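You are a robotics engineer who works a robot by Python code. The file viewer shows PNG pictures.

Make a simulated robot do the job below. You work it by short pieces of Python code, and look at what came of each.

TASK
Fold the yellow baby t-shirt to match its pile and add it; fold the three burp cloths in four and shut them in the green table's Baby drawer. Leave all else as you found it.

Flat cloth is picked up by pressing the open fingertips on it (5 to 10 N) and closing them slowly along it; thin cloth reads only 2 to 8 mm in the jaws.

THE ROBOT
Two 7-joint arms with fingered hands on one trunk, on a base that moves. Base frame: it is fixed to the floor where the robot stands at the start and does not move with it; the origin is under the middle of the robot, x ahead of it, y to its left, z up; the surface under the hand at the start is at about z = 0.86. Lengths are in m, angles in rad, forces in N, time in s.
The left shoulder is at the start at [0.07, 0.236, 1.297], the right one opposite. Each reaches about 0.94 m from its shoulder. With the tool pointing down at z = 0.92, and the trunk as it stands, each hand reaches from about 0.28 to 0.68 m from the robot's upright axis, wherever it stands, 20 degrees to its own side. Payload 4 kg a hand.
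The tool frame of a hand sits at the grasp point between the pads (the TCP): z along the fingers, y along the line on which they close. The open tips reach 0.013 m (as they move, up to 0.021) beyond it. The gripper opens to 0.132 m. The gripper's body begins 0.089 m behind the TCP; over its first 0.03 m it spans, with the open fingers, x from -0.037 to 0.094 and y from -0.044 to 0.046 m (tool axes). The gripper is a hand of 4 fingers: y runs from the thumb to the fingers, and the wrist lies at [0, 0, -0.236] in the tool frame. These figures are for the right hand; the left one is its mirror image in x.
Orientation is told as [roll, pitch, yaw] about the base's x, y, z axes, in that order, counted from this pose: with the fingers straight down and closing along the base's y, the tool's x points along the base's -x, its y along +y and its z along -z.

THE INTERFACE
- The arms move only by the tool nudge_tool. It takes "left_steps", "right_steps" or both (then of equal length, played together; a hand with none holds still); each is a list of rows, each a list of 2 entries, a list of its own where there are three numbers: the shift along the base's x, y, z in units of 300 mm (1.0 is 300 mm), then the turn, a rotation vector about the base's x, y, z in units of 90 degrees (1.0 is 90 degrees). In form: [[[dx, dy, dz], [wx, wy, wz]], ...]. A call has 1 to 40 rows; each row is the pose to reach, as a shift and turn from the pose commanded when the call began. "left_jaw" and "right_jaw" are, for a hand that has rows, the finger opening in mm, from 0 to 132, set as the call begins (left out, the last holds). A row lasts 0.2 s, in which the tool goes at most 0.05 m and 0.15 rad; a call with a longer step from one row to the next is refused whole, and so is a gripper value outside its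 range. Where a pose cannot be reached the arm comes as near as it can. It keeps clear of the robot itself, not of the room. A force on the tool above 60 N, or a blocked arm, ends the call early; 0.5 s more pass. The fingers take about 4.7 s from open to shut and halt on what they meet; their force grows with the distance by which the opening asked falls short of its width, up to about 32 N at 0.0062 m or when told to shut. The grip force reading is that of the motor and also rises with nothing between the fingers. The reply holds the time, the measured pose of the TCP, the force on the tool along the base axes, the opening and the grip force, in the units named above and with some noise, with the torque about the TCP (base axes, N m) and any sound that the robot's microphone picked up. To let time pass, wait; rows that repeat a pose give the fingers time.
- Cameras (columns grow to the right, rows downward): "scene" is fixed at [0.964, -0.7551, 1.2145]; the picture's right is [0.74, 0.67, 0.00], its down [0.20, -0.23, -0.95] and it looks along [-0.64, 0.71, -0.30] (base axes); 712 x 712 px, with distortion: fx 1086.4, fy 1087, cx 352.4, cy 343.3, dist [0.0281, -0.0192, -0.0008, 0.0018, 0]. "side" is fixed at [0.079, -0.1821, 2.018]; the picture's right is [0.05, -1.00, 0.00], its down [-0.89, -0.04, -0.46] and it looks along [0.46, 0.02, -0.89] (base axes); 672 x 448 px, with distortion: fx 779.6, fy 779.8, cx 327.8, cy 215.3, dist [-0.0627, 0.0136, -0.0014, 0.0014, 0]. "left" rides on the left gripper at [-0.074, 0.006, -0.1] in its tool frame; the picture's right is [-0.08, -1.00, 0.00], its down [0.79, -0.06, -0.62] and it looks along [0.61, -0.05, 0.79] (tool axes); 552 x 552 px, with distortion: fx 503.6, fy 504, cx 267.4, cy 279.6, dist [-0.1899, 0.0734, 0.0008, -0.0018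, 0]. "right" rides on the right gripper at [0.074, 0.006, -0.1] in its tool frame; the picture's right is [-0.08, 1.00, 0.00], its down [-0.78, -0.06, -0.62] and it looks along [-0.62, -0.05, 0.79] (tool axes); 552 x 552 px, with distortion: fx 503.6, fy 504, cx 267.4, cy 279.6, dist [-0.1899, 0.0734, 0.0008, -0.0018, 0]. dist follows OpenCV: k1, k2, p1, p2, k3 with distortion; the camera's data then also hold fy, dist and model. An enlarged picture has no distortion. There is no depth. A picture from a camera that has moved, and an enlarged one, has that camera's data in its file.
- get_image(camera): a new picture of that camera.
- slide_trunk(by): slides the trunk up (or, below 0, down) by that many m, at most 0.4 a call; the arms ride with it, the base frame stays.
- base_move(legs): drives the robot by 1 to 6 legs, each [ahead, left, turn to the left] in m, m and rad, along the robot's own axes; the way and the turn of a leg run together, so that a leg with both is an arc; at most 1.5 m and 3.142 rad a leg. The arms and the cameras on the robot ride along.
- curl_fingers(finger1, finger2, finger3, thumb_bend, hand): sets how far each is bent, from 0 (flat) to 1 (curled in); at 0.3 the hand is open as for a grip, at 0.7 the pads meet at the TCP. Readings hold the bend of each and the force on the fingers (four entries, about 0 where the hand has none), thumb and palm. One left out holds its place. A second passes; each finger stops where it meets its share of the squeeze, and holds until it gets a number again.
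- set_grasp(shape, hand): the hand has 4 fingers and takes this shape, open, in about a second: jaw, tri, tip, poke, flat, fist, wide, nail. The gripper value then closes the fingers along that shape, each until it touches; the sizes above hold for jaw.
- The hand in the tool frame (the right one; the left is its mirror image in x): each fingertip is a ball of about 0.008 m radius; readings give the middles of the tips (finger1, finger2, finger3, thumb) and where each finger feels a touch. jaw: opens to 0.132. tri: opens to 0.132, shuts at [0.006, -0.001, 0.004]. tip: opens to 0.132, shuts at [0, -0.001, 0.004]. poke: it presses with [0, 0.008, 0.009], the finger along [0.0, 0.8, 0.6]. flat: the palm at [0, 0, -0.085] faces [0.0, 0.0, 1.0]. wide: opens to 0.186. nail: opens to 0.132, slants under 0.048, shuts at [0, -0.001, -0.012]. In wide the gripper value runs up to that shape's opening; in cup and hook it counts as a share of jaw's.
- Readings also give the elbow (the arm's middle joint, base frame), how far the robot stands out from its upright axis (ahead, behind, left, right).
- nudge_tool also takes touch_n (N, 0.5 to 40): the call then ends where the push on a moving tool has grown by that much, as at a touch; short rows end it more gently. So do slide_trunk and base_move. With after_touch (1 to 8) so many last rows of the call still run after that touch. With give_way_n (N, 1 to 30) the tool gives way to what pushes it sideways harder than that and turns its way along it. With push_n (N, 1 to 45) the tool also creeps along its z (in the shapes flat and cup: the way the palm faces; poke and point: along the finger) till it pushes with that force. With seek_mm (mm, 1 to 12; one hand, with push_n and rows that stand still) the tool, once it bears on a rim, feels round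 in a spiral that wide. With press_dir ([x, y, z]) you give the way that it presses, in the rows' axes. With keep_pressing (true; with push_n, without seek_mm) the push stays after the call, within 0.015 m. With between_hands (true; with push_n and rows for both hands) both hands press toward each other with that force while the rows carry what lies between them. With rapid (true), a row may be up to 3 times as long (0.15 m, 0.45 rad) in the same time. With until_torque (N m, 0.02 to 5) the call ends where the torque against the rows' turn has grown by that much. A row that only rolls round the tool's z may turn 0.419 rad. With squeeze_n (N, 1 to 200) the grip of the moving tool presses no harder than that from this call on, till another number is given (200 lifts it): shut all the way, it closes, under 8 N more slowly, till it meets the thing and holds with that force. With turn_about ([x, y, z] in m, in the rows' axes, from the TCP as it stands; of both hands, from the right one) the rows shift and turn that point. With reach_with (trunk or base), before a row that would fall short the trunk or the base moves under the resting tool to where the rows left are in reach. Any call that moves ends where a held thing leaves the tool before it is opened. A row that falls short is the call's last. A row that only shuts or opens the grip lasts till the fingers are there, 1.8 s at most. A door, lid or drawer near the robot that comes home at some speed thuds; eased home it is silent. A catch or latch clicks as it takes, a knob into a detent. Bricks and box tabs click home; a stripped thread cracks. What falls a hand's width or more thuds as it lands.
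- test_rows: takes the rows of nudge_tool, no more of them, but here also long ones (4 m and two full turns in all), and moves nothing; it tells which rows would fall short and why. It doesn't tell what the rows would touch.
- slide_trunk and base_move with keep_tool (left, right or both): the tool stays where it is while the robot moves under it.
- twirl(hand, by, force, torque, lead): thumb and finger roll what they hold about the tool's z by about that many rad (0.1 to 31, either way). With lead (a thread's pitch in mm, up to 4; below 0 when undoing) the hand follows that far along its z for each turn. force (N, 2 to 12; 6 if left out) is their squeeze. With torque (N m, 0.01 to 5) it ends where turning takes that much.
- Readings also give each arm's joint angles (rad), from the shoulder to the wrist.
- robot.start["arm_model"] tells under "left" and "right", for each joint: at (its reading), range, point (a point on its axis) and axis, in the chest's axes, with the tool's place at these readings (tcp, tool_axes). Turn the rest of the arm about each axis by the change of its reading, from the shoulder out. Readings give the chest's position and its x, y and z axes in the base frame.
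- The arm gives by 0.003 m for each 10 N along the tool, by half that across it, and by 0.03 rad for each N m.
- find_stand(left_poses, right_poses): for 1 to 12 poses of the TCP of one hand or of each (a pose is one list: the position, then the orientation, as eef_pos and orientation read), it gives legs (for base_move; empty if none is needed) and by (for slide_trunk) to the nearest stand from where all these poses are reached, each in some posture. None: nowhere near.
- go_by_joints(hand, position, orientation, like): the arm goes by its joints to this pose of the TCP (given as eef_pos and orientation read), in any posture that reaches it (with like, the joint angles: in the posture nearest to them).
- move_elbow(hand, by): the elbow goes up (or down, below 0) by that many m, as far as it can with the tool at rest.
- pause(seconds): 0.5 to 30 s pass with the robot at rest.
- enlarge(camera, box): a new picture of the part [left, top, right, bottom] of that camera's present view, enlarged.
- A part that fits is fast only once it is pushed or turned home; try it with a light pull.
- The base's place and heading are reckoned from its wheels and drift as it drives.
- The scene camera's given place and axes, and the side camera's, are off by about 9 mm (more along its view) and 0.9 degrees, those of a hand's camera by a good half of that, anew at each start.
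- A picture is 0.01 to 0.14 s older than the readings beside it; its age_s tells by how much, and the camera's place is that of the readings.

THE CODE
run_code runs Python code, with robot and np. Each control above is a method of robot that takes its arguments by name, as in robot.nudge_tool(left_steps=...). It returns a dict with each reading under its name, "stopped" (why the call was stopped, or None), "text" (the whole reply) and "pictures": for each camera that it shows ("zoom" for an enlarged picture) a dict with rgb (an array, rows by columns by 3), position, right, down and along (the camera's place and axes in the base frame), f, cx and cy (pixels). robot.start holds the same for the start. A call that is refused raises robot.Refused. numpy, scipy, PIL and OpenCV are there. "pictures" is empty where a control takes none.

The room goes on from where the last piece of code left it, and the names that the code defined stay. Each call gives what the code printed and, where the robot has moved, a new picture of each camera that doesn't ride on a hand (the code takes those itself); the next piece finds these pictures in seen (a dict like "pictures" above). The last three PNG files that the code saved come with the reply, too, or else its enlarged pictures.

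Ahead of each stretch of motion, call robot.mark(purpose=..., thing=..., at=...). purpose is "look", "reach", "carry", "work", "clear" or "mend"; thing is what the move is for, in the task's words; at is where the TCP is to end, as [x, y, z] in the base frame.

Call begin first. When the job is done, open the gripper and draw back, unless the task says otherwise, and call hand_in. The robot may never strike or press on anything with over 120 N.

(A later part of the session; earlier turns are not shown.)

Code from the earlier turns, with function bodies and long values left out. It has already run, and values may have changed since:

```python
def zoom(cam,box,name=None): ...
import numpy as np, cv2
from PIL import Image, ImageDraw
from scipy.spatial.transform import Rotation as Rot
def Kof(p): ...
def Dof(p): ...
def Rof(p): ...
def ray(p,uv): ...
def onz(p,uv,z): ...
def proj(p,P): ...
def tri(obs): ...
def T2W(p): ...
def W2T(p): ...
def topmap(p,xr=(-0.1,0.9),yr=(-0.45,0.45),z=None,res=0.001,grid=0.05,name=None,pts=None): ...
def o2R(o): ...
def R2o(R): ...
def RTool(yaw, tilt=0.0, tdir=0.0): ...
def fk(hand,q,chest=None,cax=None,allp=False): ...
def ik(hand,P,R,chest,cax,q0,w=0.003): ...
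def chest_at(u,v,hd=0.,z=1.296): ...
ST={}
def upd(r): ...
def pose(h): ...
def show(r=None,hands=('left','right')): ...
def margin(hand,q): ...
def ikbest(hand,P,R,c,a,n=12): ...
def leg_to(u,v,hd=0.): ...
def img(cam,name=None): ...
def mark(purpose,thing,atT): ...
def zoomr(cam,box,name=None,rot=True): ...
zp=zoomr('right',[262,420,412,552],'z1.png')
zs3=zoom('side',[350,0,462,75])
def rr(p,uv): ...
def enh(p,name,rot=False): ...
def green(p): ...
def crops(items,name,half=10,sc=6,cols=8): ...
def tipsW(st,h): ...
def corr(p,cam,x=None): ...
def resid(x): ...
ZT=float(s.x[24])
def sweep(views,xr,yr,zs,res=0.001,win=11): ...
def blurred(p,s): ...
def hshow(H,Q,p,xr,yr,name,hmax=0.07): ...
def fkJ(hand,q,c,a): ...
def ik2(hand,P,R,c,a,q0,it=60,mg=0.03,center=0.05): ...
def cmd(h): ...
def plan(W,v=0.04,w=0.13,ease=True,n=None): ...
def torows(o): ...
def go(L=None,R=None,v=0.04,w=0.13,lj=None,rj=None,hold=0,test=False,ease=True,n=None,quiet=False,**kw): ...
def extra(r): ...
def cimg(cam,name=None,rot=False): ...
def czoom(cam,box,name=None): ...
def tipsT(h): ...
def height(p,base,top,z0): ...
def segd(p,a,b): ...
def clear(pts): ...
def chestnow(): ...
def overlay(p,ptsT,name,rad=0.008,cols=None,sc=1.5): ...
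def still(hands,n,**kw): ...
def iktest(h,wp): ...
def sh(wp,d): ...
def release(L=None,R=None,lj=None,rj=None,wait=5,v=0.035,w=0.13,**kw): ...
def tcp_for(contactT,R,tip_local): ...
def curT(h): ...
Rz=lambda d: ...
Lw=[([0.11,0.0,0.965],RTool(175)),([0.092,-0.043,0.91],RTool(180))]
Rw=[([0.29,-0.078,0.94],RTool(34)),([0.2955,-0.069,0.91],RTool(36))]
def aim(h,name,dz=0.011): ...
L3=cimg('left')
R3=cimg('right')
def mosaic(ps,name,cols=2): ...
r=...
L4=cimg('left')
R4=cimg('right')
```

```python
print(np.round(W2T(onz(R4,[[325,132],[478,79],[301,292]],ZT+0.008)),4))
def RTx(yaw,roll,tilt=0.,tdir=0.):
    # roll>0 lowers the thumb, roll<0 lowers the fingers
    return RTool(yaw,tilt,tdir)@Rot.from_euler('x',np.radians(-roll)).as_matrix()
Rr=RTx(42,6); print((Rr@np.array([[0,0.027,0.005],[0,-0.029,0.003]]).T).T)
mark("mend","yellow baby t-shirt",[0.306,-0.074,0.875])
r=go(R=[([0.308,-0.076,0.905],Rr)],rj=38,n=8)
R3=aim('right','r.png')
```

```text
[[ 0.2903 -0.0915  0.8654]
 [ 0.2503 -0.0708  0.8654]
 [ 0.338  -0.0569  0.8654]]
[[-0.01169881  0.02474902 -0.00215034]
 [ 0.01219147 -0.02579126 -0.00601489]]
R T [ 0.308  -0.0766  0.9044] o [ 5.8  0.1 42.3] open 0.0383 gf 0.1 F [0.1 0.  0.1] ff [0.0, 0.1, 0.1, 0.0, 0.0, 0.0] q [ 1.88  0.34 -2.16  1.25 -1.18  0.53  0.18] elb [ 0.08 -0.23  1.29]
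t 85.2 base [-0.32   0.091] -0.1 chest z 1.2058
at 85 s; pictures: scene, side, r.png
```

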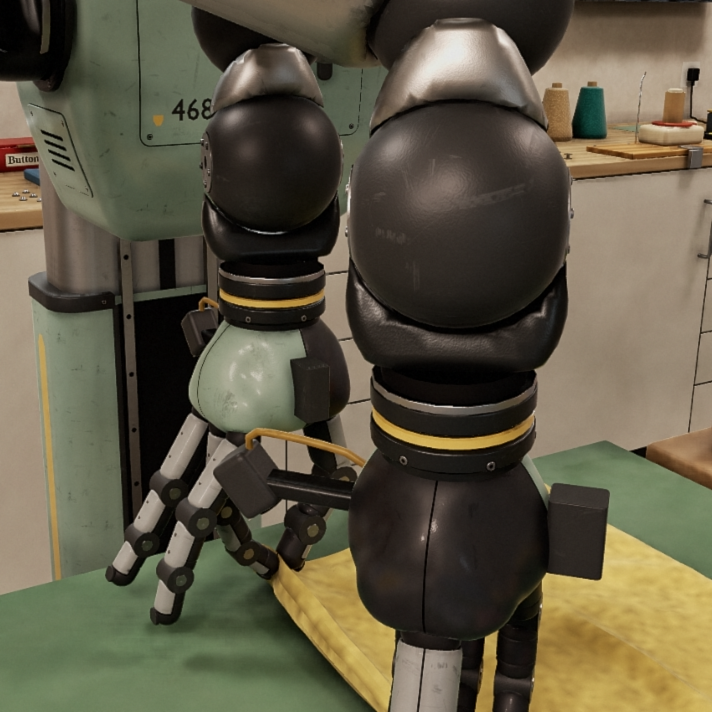

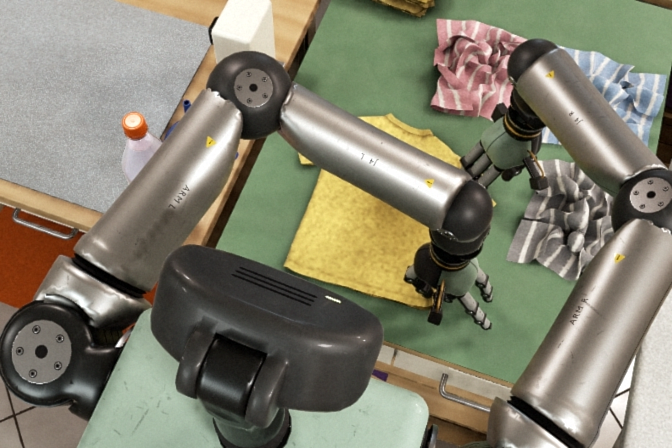

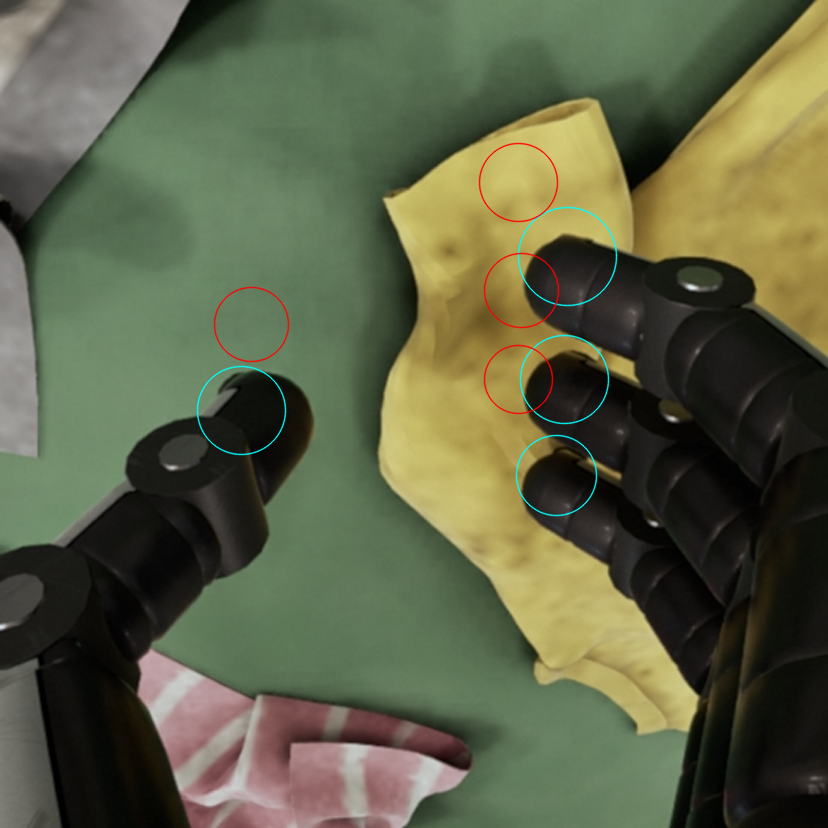

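```python
r=go(R=[([0.304,-0.072,0.877],Rr)],v=0.02,quiet=True)
r=still(['right'],4,push_n=6)
R3=cimg('right')
r=still(['right'],7,push_n=6,right_jaw=0,squeeze_n=10)
print(ST['right_fingertips'])
R4=cimg('right')
r=go(R=[([0.306,-0.074,0.893],Rr)],v=0.012)
R5=cimg('right'); mosaic([R3,R4,R5],'h.png',3)
```

```text
R T [ 0.304  -0.0719  0.8743] o [ 6.1  0.1 41.7] open 0.0389 gf 0.0 F [ 0.4 -0.9  5.6] ff [0.0, 0.0, 0.0, 0.0, 5.5, 0.0] q [ 1.83  0.34 -2.15  1.24 -1.15  0.49  0.2 ] elb [ 0.08 -0.23  1.27]
t 87.1 base [-0.32   0.091] -0.1 chest z 1.2059
right joints allow a turn about the tool's z of: [2.967, -3.491]
R T [ 0.3034 -0.071   0.8739] o [ 6.4  0.1 41.8] open 0.0 gf 9.8 F [ 0.1 -0.5  6.1] ff [0.0, 0.0, 0.0, 0.0, 0.5, 0.0] q [ 1.83  0.34 -2.15  1.24 -1.15  0.49  0.2 ] elb [ 0.08 -0.23  1.27]
t 90.9 base [-0.32   0.091] -0.1 chest z 1.2058
right joints allow a turn about the tool's z of: [2.967, -3.491]
[[0.0233, -0.0032, 0.0035], [-0.0001, 0.0056, 0.0076], [-0.0224, -0.0018, 0.0027], [0.0006, -0.0125, 0.0035]]
R T [ 0.3061 -0.0744  0.8917] o [ 6.1  0.  41.8] open 0.0 gf 9.7 F [-0.2  0.1  0. ] ff [0.0, 0.0, 0.0, 0.1, 0.0, 0.0] q [ 1.86  0.34 -2.15  1.25 -1.17  0.5   0.18] elb [ 0.08 -0.24  1.28]
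t 92.0 base [-0.32   0.091] -0.1 chest z 1.2058
at 92 s; pictures: scene, side, h.png
```

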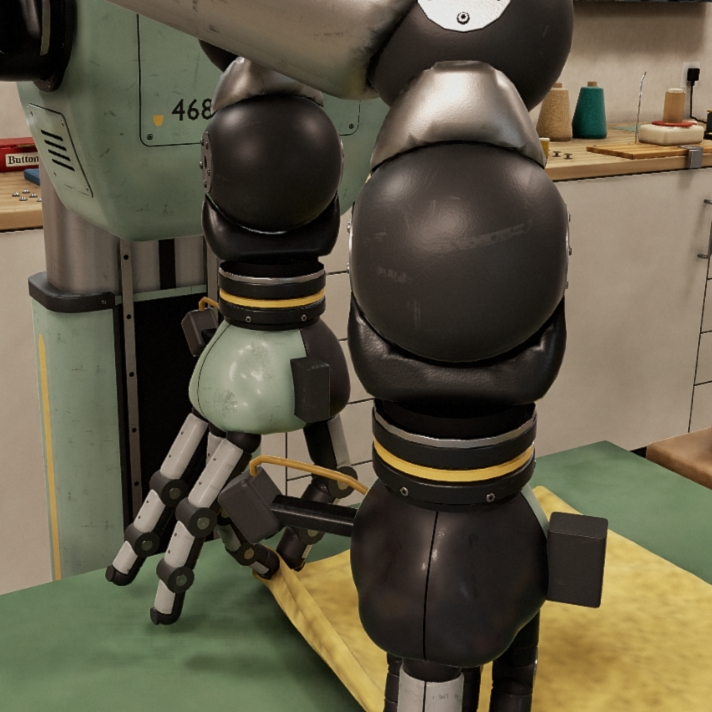

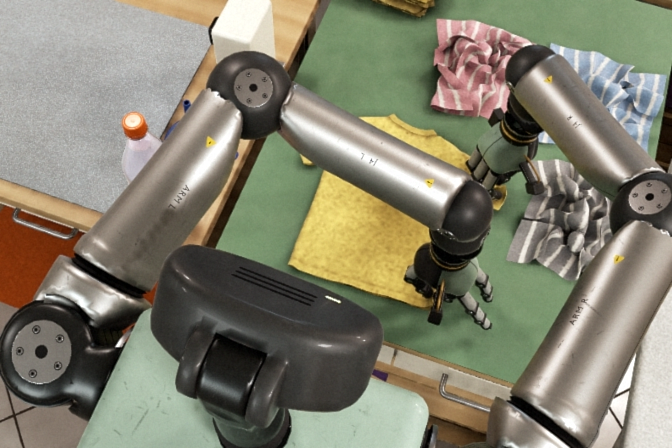

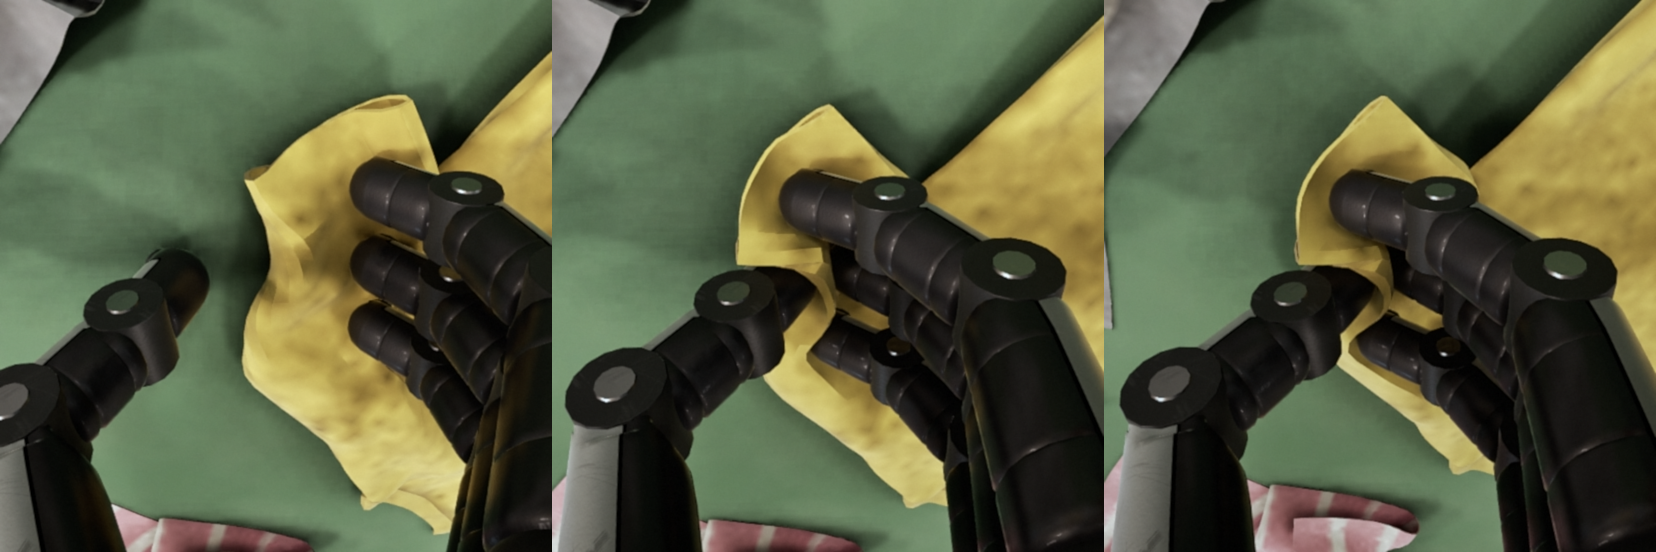

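```python
topmap(czoom('side',[260,90,520,330]),xr=(0.03,0.44),yr=(-0.13,0.31),res=0.0005,z=ZT+0.004,name='m1.png',grid=0.02);
vf=0.004
Lw=[([0.091,-0.022,0.908],RTool(180,6,-90)),([0.089,vf+0.004,0.916],RTool(180,17,-90)),([0.088,vf+0.03,0.906],RTool(180,28,-90)),([0.088,vf+0.046,0.889],RTool(180,35,-90))]
Rw=[([0.307,-0.047,0.924],RTx(25,4)),([0.308,vf,0.943],RTool(0)),([0.308,vf+0.047,0.926],RTool(-25)),([0.308,vf+0.074,0.895],RTool(-42))]
iktest('left',Lw); iktest('right',Rw); r=go(Lw,Rw,test=True,v=0.015,w=0.1)
```

```text
l [ 0.091 -0.022  0.908] err 0.0 0.0 [ 1.88 -0.04 -1.85  1.77 -1.12  0.22  1.83] mg 0.35 elb [0.08 0.28 1.3 ] clr 0.144
l [0.089 0.008 0.916] err 0.0 0.0 [ 1.84  0.22 -1.83  1.98 -0.99  0.1   1.79] mg 0.48 elb [0.09 0.37 1.29] clr 0.096
l [0.088 0.034 0.906] err 0.0 0.0 [ 1.75  0.46 -1.86  2.11 -0.82 -0.    1.64] mg 0.4 elb [0.07 0.45 1.25] clr 0.05
l [0.088 0.05  0.889] err 0.0 0.0 [ 1.66  0.6  -1.89  2.15 -0.69 -0.04  1.48] mg 0.37 elb [0.05 0.5  1.22] clr 0.008
r [ 0.307 -0.047  0.924] err 0.0 0.0 [ 1.94  0.29 -2.18  1.29 -1.14  0.53  0.57] mg 0.33 elb [ 0.08 -0.22  1.31] clr 0.391
r [0.308 0.004 0.943] err 0.0 0.0 [ 1.98  0.13 -2.21  1.25 -1.14  0.56  1.11] mg 0.33 elb [ 0.08 -0.17  1.33] clr 0.337
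r [0.308 0.051 0.926] err 0.0 0.0 [ 1.93  0.02 -2.19  1.16 -1.14  0.57  1.58] mg 0.33 elb [ 0.08 -0.13  1.31] clr 0.287
r [0.308 0.078 0.895] err 0.0 0.0 [ 1.85 -0.05 -2.18  1.07 -1.14  0.54  1.88] mg 0.33 elb [ 0.09 -0.1   1.28] clr 0.251
17 rows: every row is in reach
left fingertips at the last pose, as now bent (base frame): [[0.516, -0.309, 0.938], [0.557, -0.253, 0.886], [0.561, -0.317, 0.93], [0.561, -0.24, 0.878]]
right fingertips at the last pose, as now bent (base frame): [[0.762, -0.266, 0.892], [0.783, -0.28, 0.887], [0.787, -0.304, 0.892], [0.768, -0.289, 0.892]]
at 92 s; pictures: scene, side, m1.png
```

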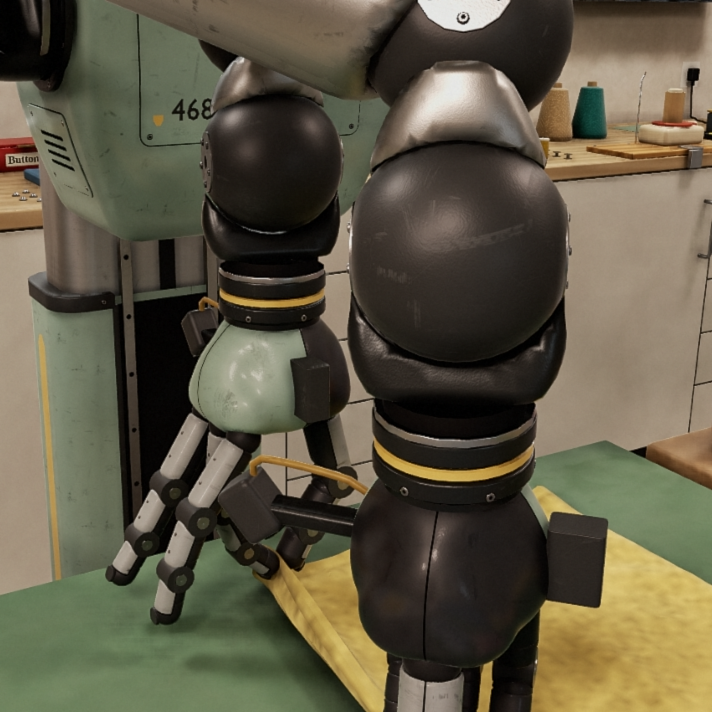

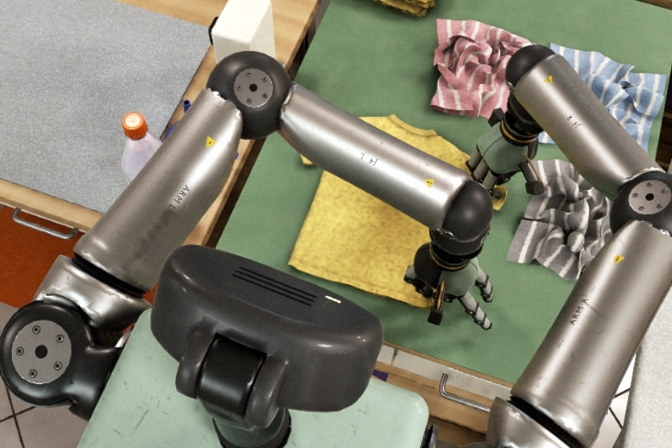

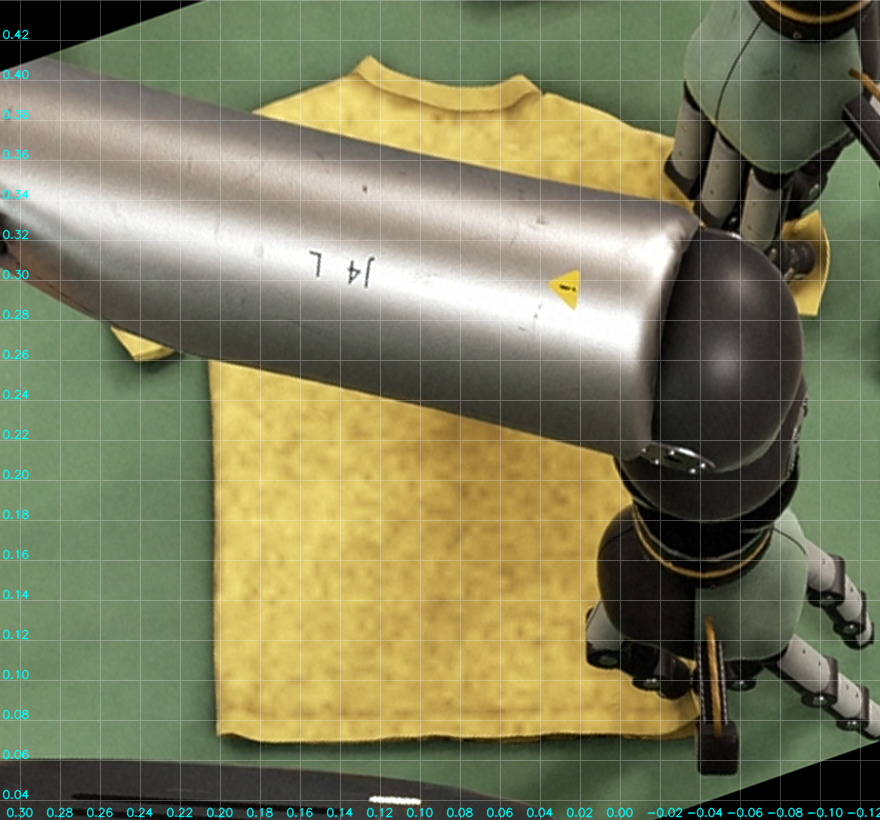

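```python
vf=0.005; vs=0.011
Lw=[([0.091,-0.022,0.908],RTool(180,4,-90)),([0.090,vf+0.004,0.916],RTool(180,11,-90)),([0.090,vf+0.03,0.907],RTool(180,18,-90)),([0.090,vf+0.046,0.891],RTool(180,22,-90))]
Rw=[([0.307,-0.045,0.926],RTx(25,4)),([0.308,vs,0.947],RTool(0)),([0.308,vs+0.05,0.929],RTool(-25)),([0.308,vs+0.08,0.897],RTool(-42))]
iktest('left',Lw)
mark("work","yellow baby t-shirt",Rw[-1][0])
r=go(Lw,Rw,v=0.015,w=0.1); extra(r)
L4=cimg('left'); R4=cimg('right'); mosaic([L4,R4],'h.png')
topmap(czoom('side',[260,90,520,330]),xr=(0.03,0.44),yr=(-0.13,0.31),res=0.0005,z=ZT+0.004,name='m1.png',grid=0.02);
```

```text
l [ 0.091 -0.022  0.908] err 0.0 0.0 [ 1.9  -0.07 -1.86  1.74 -1.14  0.25  1.83] mg 0.33 elb [0.08 0.27 1.31] clr 0.153
l [0.09  0.009 0.916] err 0.0 0.0 [ 1.88  0.13 -1.84  1.92 -1.06  0.17  1.81] mg 0.41 elb [0.08 0.34 1.3 ] clr 0.118
l [0.09  0.035 0.907] err 0.0 0.0 [ 1.83  0.31 -1.86  2.04 -0.96  0.07  1.74] mg 0.47 elb [0.08 0.4  1.28] clr 0.084
l [0.09  0.051 0.891] err 0.0 0.0 [ 1.78  0.41 -1.89  2.09 -0.89  0.02  1.66] mg 0.43 elb [0.07 0.44 1.26] clr 0.06
L T [0.0898 0.0513 0.8908] o [ 21.9   0.  179.7] open 0.0 gf 9.8 F [ 0.6  0.3 -0.1] ff [0.0, 0.0, 0.0, 0.0, 0.0, 0.0] q [ 1.78  0.41 -1.89  2.1  -0.9   0.01  1.67] elb [0.07 0.44 1.26]
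R T [0.3077 0.0913 0.8977] o [ -0.4  -0.1 -41.9] open 0.0 gf 9.5 F [-0.1  0.1  0.1] ff [0.1, 0.0, 0.0, 0.1, 0.1, 0.1] q [ 1.8  -0.06 -2.06  1.   -1.26  0.46  1.81] elb [ 0.09 -0.1   1.27]
t 96.6 base [-0.32   0.091] -0.1 chest z 1.2064
left joints allow a turn about the tool's z of: [4.887, -1.396]
right joints allow a turn about the tool's z of: [1.222, -5.236]
at 97 s; pictures: scene, side, h.png, m1.png
```

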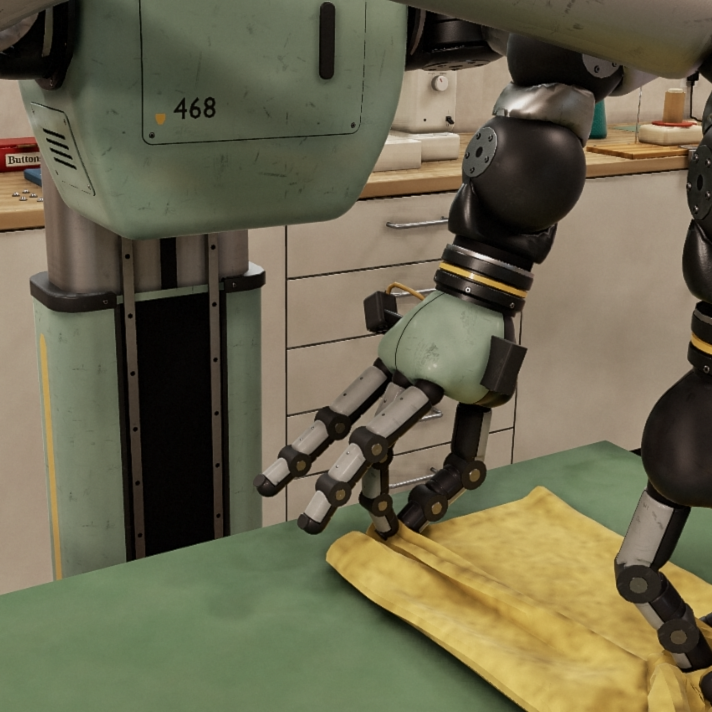

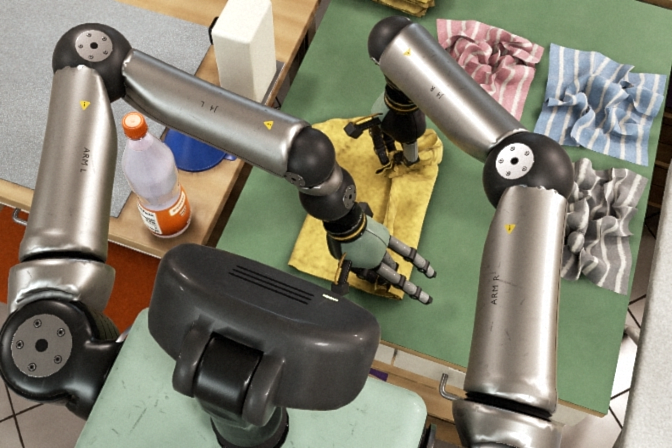

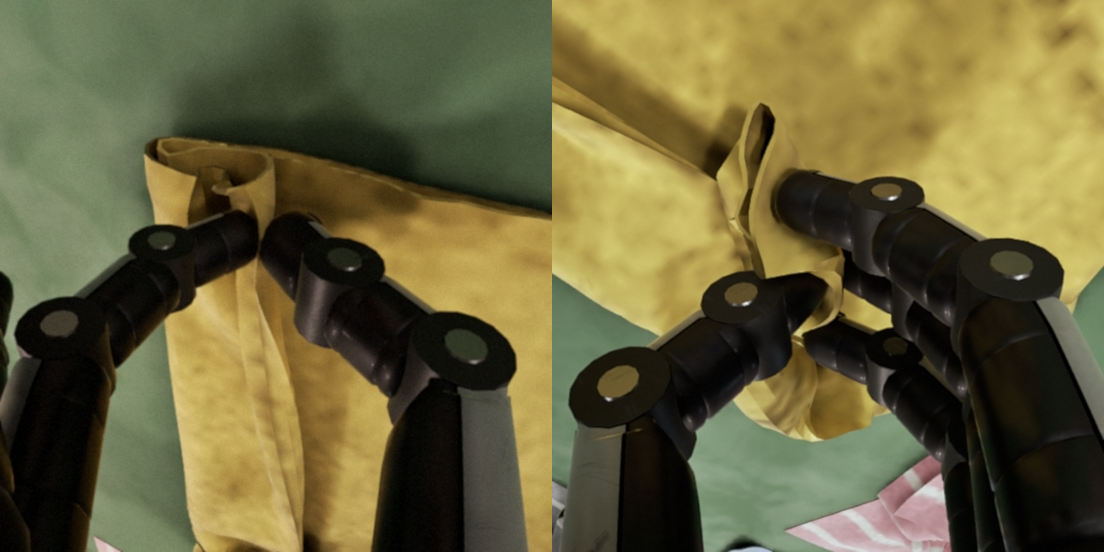

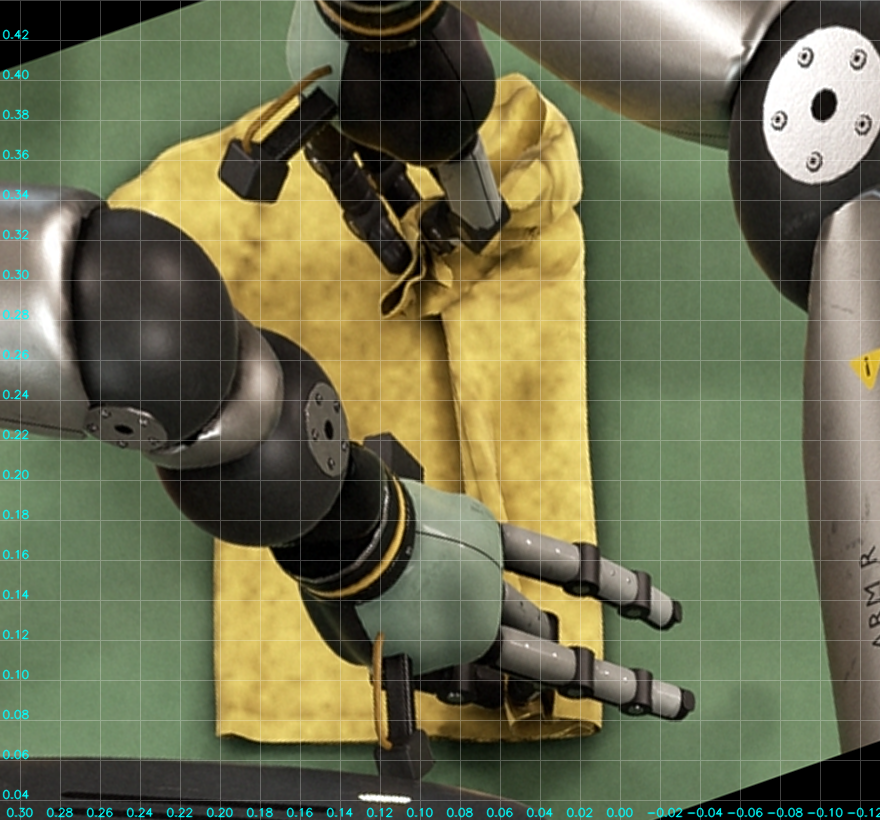

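```python
RL=RTool(180,20,-90); RR=RTool(-42)
r=go([([0.090,0.056,0.883],RL)],[([0.309,0.094,0.884],RR)],v=0.01,quiet=True)
mark("clear","yellow baby t-shirt",[0.10,0.10,0.96])
Lw=[([0.090,0.064,0.884],RL),([0.090,0.075,0.887],RL),([0.090,0.090,0.893],RL),([0.095,0.105,0.93],RTool(180,12,-90))]
Rw=[([0.314,0.100,0.884],RR),([0.320,0.108,0.885],RR),([0.326,0.120,0.891],RR),([0.32,0.11,0.935],RR)]
r=go(Lw,Rw,v=0.006,lj=34,rj=34,n=14)
L4=cimg('left'); R4=cimg('right'); mosaic([L4,R4],'h.png')
```

```text
L T [0.095  0.105  0.9302] o [ 12.1   0.  179.8] open 0.0337 gf 0.0 F [0.  0.5 0.4] ff [0.0, 0.0, 0.0, 0.1, 0.1, 0.0] q [ 1.93  0.43 -1.87  2.13 -1.06  0.17  1.71] elb [0.06 0.44 1.31]
R T [0.3211 0.1103 0.9351] o [  0.1   0.  -41.9] open 0.0337 gf 0.1 F [ 0.  -0.1  0.1] ff [0.0, 0.0, 0.0, 0.0, 0.0, 0.1] q [ 1.84 -0.16 -2.09  0.84 -1.32  0.56  1.73] elb [ 0.08 -0.06  1.28]
t 100.7 base [-0.32   0.091] -0.1 chest z 1.2058
at 101 s; pictures: scene, side, h.png
```

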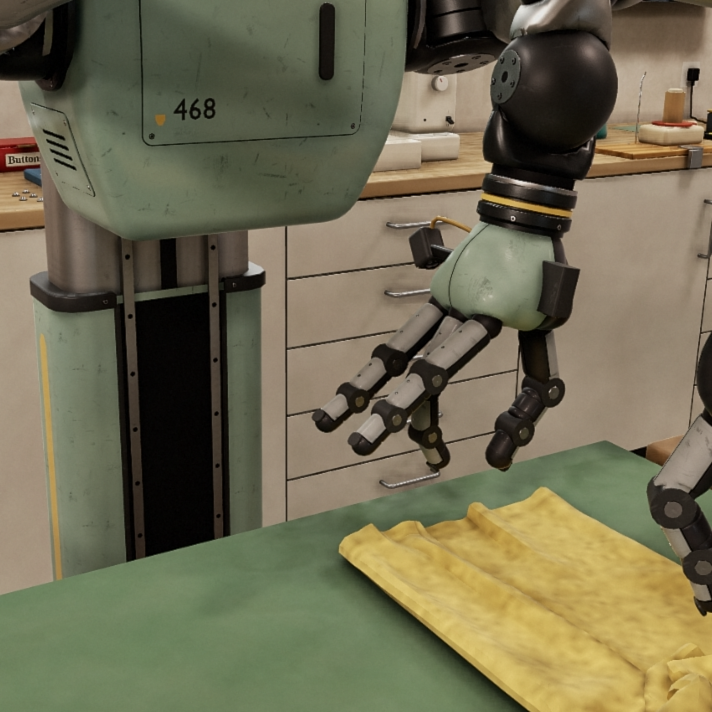

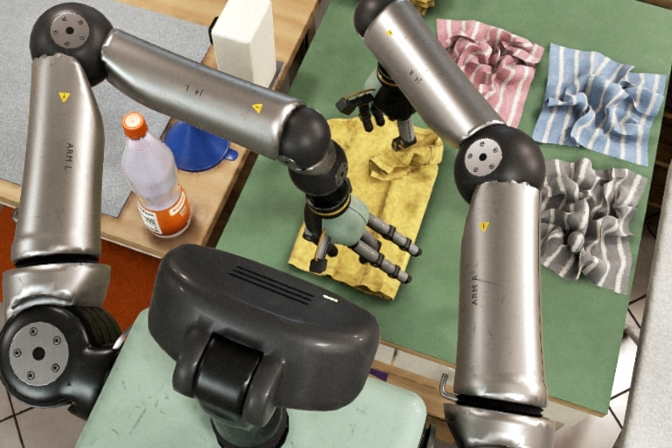

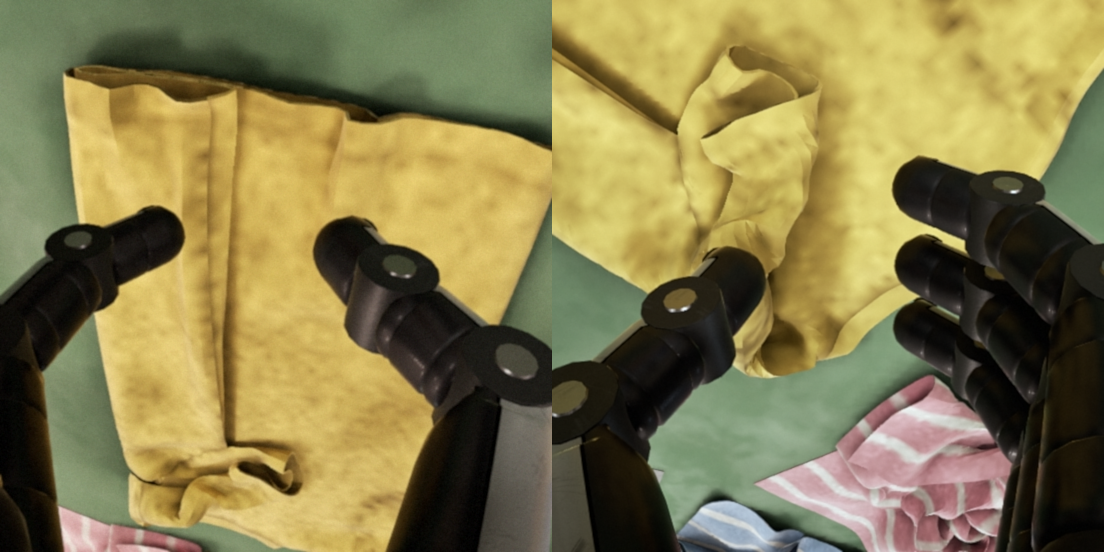

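```python
Lw=[([0.13,0.215,0.98],RTool(190,3,-90)),([0.27,0.255,0.985],RTool(208))]
Rw=[([0.29,0.0,0.98],RTool(-25)),([0.12,0.01,0.985],RTool(-5))]
iktest('left',Lw); go(Lw,Rw,test=True)
mark("reach","yellow baby t-shirt",[0.29,0.255,0.875])
r=go(Lw,Rw)
r=upd(robot.set_grasp(shape='tip',hand='right'))
L4=cimg('left'); R4=cimg('right'); mosaic([L4,R4],'h.png')
topmap(czoom('side',[260,90,520,330]),xr=(0.03,0.44),yr=(-0.13,0.31),res=0.0005,z=ZT+0.004,name='m1.png',grid=0.02);
```

```text
l [0.13  0.215 0.98 ] err 0.0 0.0 [ 2.18  0.54 -2.05  2.09 -1.14  0.38  1.69] mg 0.33 elb [0.01 0.48 1.37] clr 0.149
l [0.27  0.255 0.985] err 0.0 0.0 [ 2.15  0.35 -2.24  1.53 -1.14  0.55  1.6 ] mg 0.32 elb [0.04 0.43 1.37] clr 0.156
9 rows: every row is in reach
left fingertips at the last pose, as now bent (base frame): [[0.789, -0.206, 0.995], [0.797, -0.128, 0.98], [0.835, -0.199, 0.997], [0.787, -0.077, 0.981]]
right fingertips at the last pose, as now bent (base frame): [[0.565, -0.263, 0.979], [0.586, -0.272, 0.98], [0.607, -0.28, 0.98], [0.567, -0.32, 0.981]]
L T [0.2705 0.2548 0.9849] o [-2.00e-01  1.00e-01 -1.52e+02] open 0.0337 gf 0.0 F [-0.1  0.4  0.2] ff [0.1, 0.0, 0.1, 0.1, 0.1, 0.0] q [ 2.08  0.39 -2.12  1.52 -1.26  0.48  1.55] elb [0.05 0.44 1.35]
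R T [0.1193 0.0094 0.9841] o [ 0.1 -0.2 -5.3] open 0.0337 gf 0.1 F [ 0.2 -0.   0.1] ff [0.1, 0.0, 0.0, 0.0, 0.0, 0.0] q [ 2.14  0.42 -1.94  2.08 -1.21  0.38  1.73] elb [ 0.03 -0.26  1.38]
t 103.6 base [-0.32   0.091] -0.1 chest z 1.2068
at 105 s; pictures: scene, side, h.png, m1.png
```

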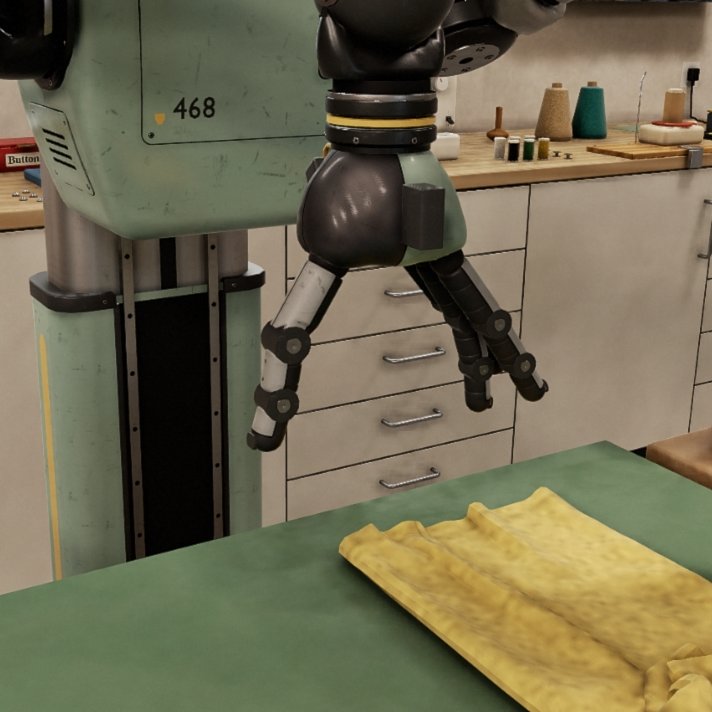

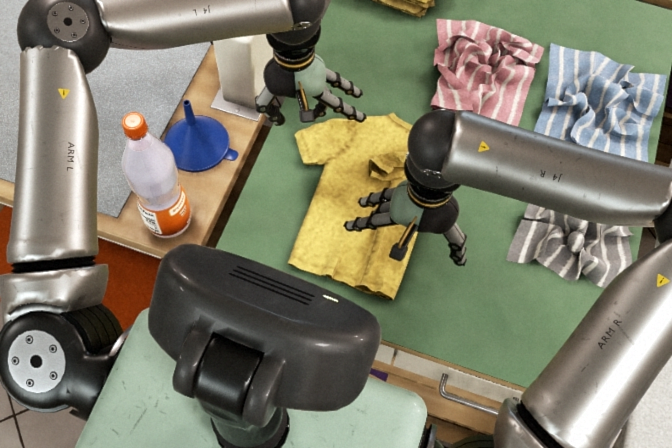

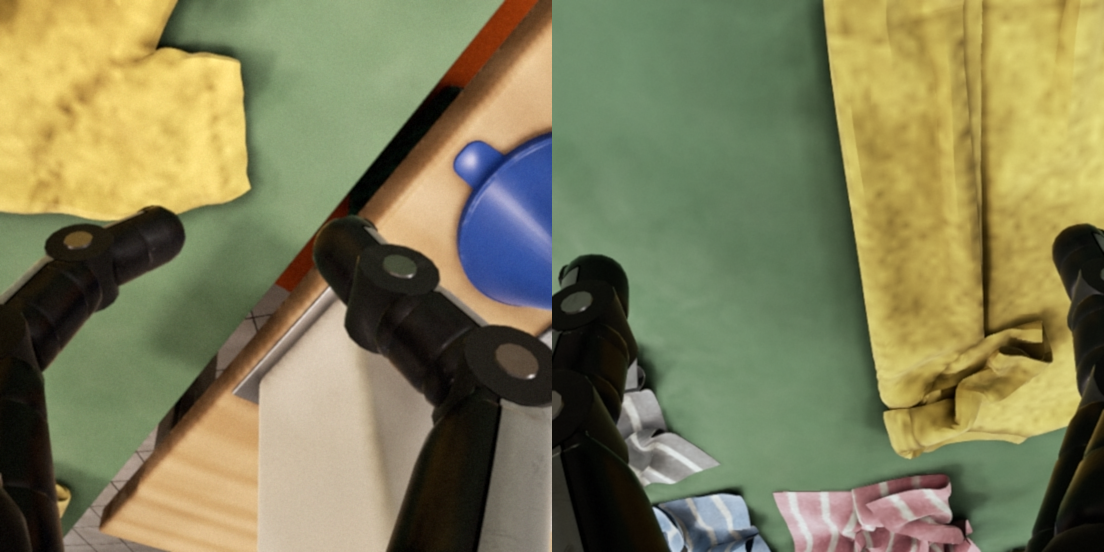

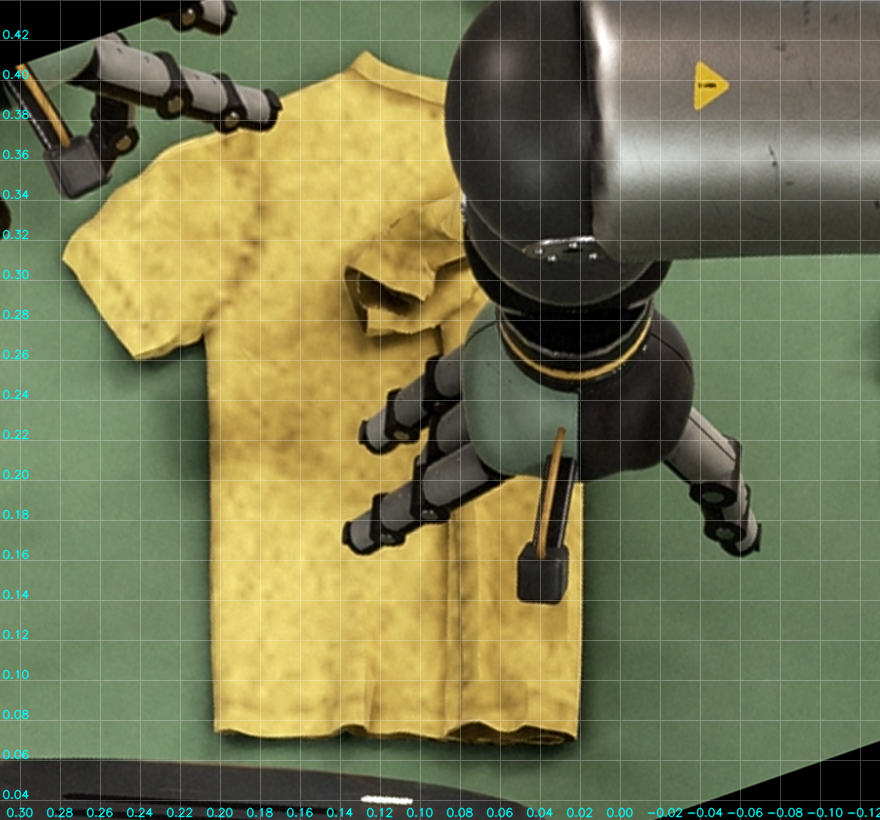

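```python
zpc=corr(zp,'right'); zs3c=corr(zs3,'side')
for a,b,n in (([385,399],[419,105],'bottom hem corner'),([450,351],[506,36],'bottom near neck'),([358,378],[402,82],'bottom shoulder corner')):
    X,res=tri([(zpc,rr(zpc,a)),(zs3c,b)]); print(n,np.round(W2T(X),4),np.round(res,4))
for z in (0.865,0.87,0.875): print('bottom necks',z,np.round(W2T(onz(zpc,[rr(zpc,a) for a in ([450,351],[510,245])],z)),3).tolist())
for z in (0.90,0.905,0.91,0.915): print('top',z,np.round(W2T(onz(zpc,[rr(zpc,a) for a in ([372,283],[57,210],[188,67],[490,110],[519,150],[460,257])],z)),3).tolist())
print(np.round(W2T(onz(zs3c,[[419,105],[130,3]],ZT+0.002)),3))
topmap(zpc,xr=(0.6,0.86),yr=(0.08,0.34),res=0.0003,z=0.912,name='m1.png',grid=0.02);
```

```text
bottom hem corner [0.6463 0.1435 0.8606] [0. 0.]
bottom near neck [0.6773 0.1239 0.8679] [0.0004 0.0004]
bottom shoulder corner [0.6405 0.1507 0.8736] [0.0019 0.0019]
bottom necks 0.865 [[0.681, 0.126, 0.865], [0.773, 0.125, 0.865]]
bottom necks 0.87 [[0.674, 0.123, 0.87], [0.764, 0.123, 0.87]]
bottom necks 0.875 [[0.666, 0.12, 0.875], [0.755, 0.12, 0.875]]
top 0.9 [[0.666, 0.153, 0.9], [0.686, 0.303, 0.9], [0.829, 0.301, 0.9], [0.825, 0.149, 0.9], [0.791, 0.126, 0.9], [0.695, 0.124, 0.9]]
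top 0.905 [[0.657, 0.149, 0.905], [0.678, 0.298, 0.905], [0.818, 0.296, 0.905], [0.814, 0.146, 0.905], [0.781, 0.123, 0.905], [0.686, 0.121, 0.905]]
top 0.91 [[0.649, 0.146, 0.91], [0.669, 0.292, 0.91], [0.808, 0.291, 0.91], [0.803, 0.143, 0.91], [0.771, 0.12, 0.91], [0.677, 0.118, 0.91]]
top 0.915 [[0.64, 0.143, 0.915], [0.66, 0.287, 0.915], [0.797, 0.286, 0.915], [0.793, 0.14, 0.915], [0.761, 0.117, 0.915], [0.668, 0.115, 0.915]]
[[0.647 0.144 0.859]
 [0.658 0.246 0.859]]
at 105 s; pictures: m1.png
```

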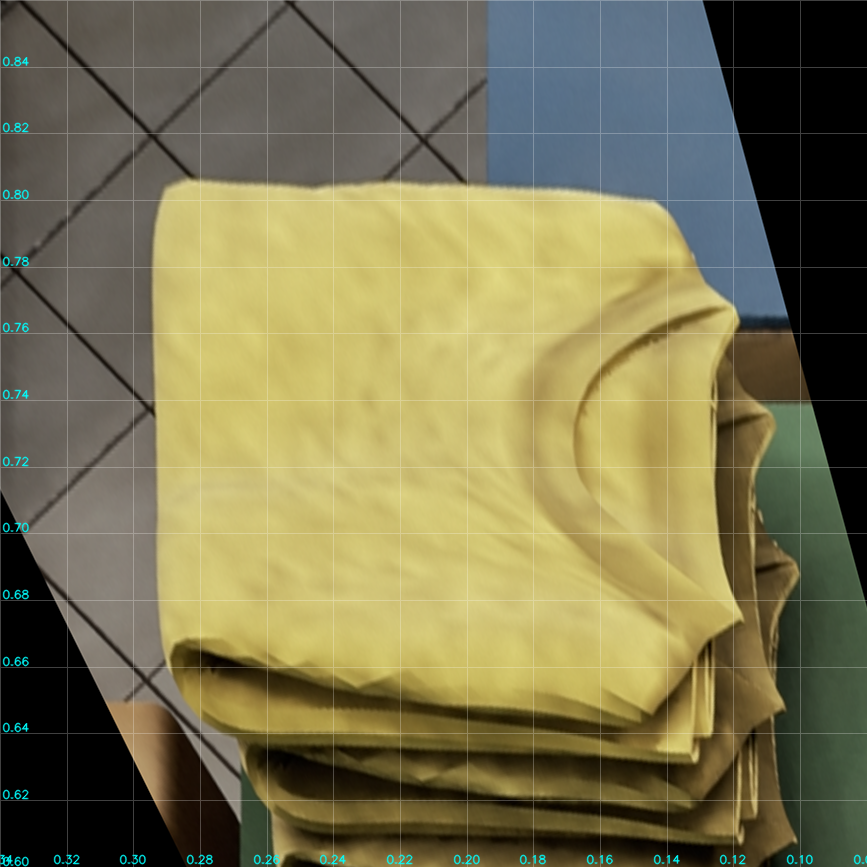

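```python
RL=RTx(215,4); RR=RTx(0,-3.5)
Lw=[([0.285,0.259,0.945],RTx(213,3)),([0.2915,0.261,0.908],RL)]
Rw=[([0.097,0.17,0.96],RTx(-1,-2)),([0.093,0.205,0.908],RR)]
iktest('left',Lw); iktest('right',Rw); go(Lw,Rw,test=True)
r=go(Lw,Rw,lj=32,rj=32,n=17)
L3=aim('left','l.png'); R3=aim('right','r.png')
```

```text
l [0.285 0.259 0.945] err 0.0 0.0 [ 2.02  0.41 -2.17  1.49 -1.14  0.43  1.64] mg 0.33 elb [0.05 0.44 1.33] clr 0.117
l [0.292 0.261 0.908] err 0.0 0.0 [ 1.95  0.42 -2.18  1.48 -1.08  0.37  1.67] mg 0.39 elb [0.06 0.45 1.31] clr 0.091
r [0.097 0.17  0.96 ] err 0.0 0.0 [ 2.09 -0.06 -1.91  1.77 -1.14  0.44  1.85] mg 0.33 elb [ 0.06 -0.09  1.37] clr 0.187
r [0.093 0.205 0.908] err 0.0 0.0 [ 1.97 -0.2  -1.94  1.63 -1.16  0.37  1.83] mg 0.2 elb [ 0.06 -0.04  1.33] clr 0.131
8 rows: every row is in reach
left fingertips at the last pose, as now bent (base frame): [[0.824, -0.205, 0.925], [0.822, -0.128, 0.905], [0.868, -0.192, 0.927], [0.806, -0.078, 0.902]]
right fingertips at the last pose, as now bent (base frame): [[0.614, 0.003, 0.913], [0.628, -0.031, 0.898], [0.658, -0.013, 0.911], [0.587, -0.169, 0.908]]
L T [0.2918 0.2618 0.9074] o [ 4.000e+00 -1.000e-01 -1.451e+02] open 0.0323 gf 0.1 F [0.4 0.  0.5] ff [0.0, 0.0, 0.1, 0.1, 0.0, 0.0] q [ 1.92  0.45 -2.11  1.48 -1.14  0.34  1.64] elb [0.06 0.45 1.3 ]
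R T [0.0923 0.2059 0.9082] o [-3.5  0.3 -0. ] open 0.033 gf 0.1 F [ 0.2 -0.   0.3] ff [0.0, 0.1, 0.0, 0.0, 0.0, 0.0] q [ 1.98 -0.21 -1.94  1.64 -1.15  0.39  1.84] elb [ 0.06 -0.04  1.33]
t 108.4 base [-0.32   0.091] -0.1 chest z 1.2066
at 108 s; pictures: scene, side, l.png, r.png
```

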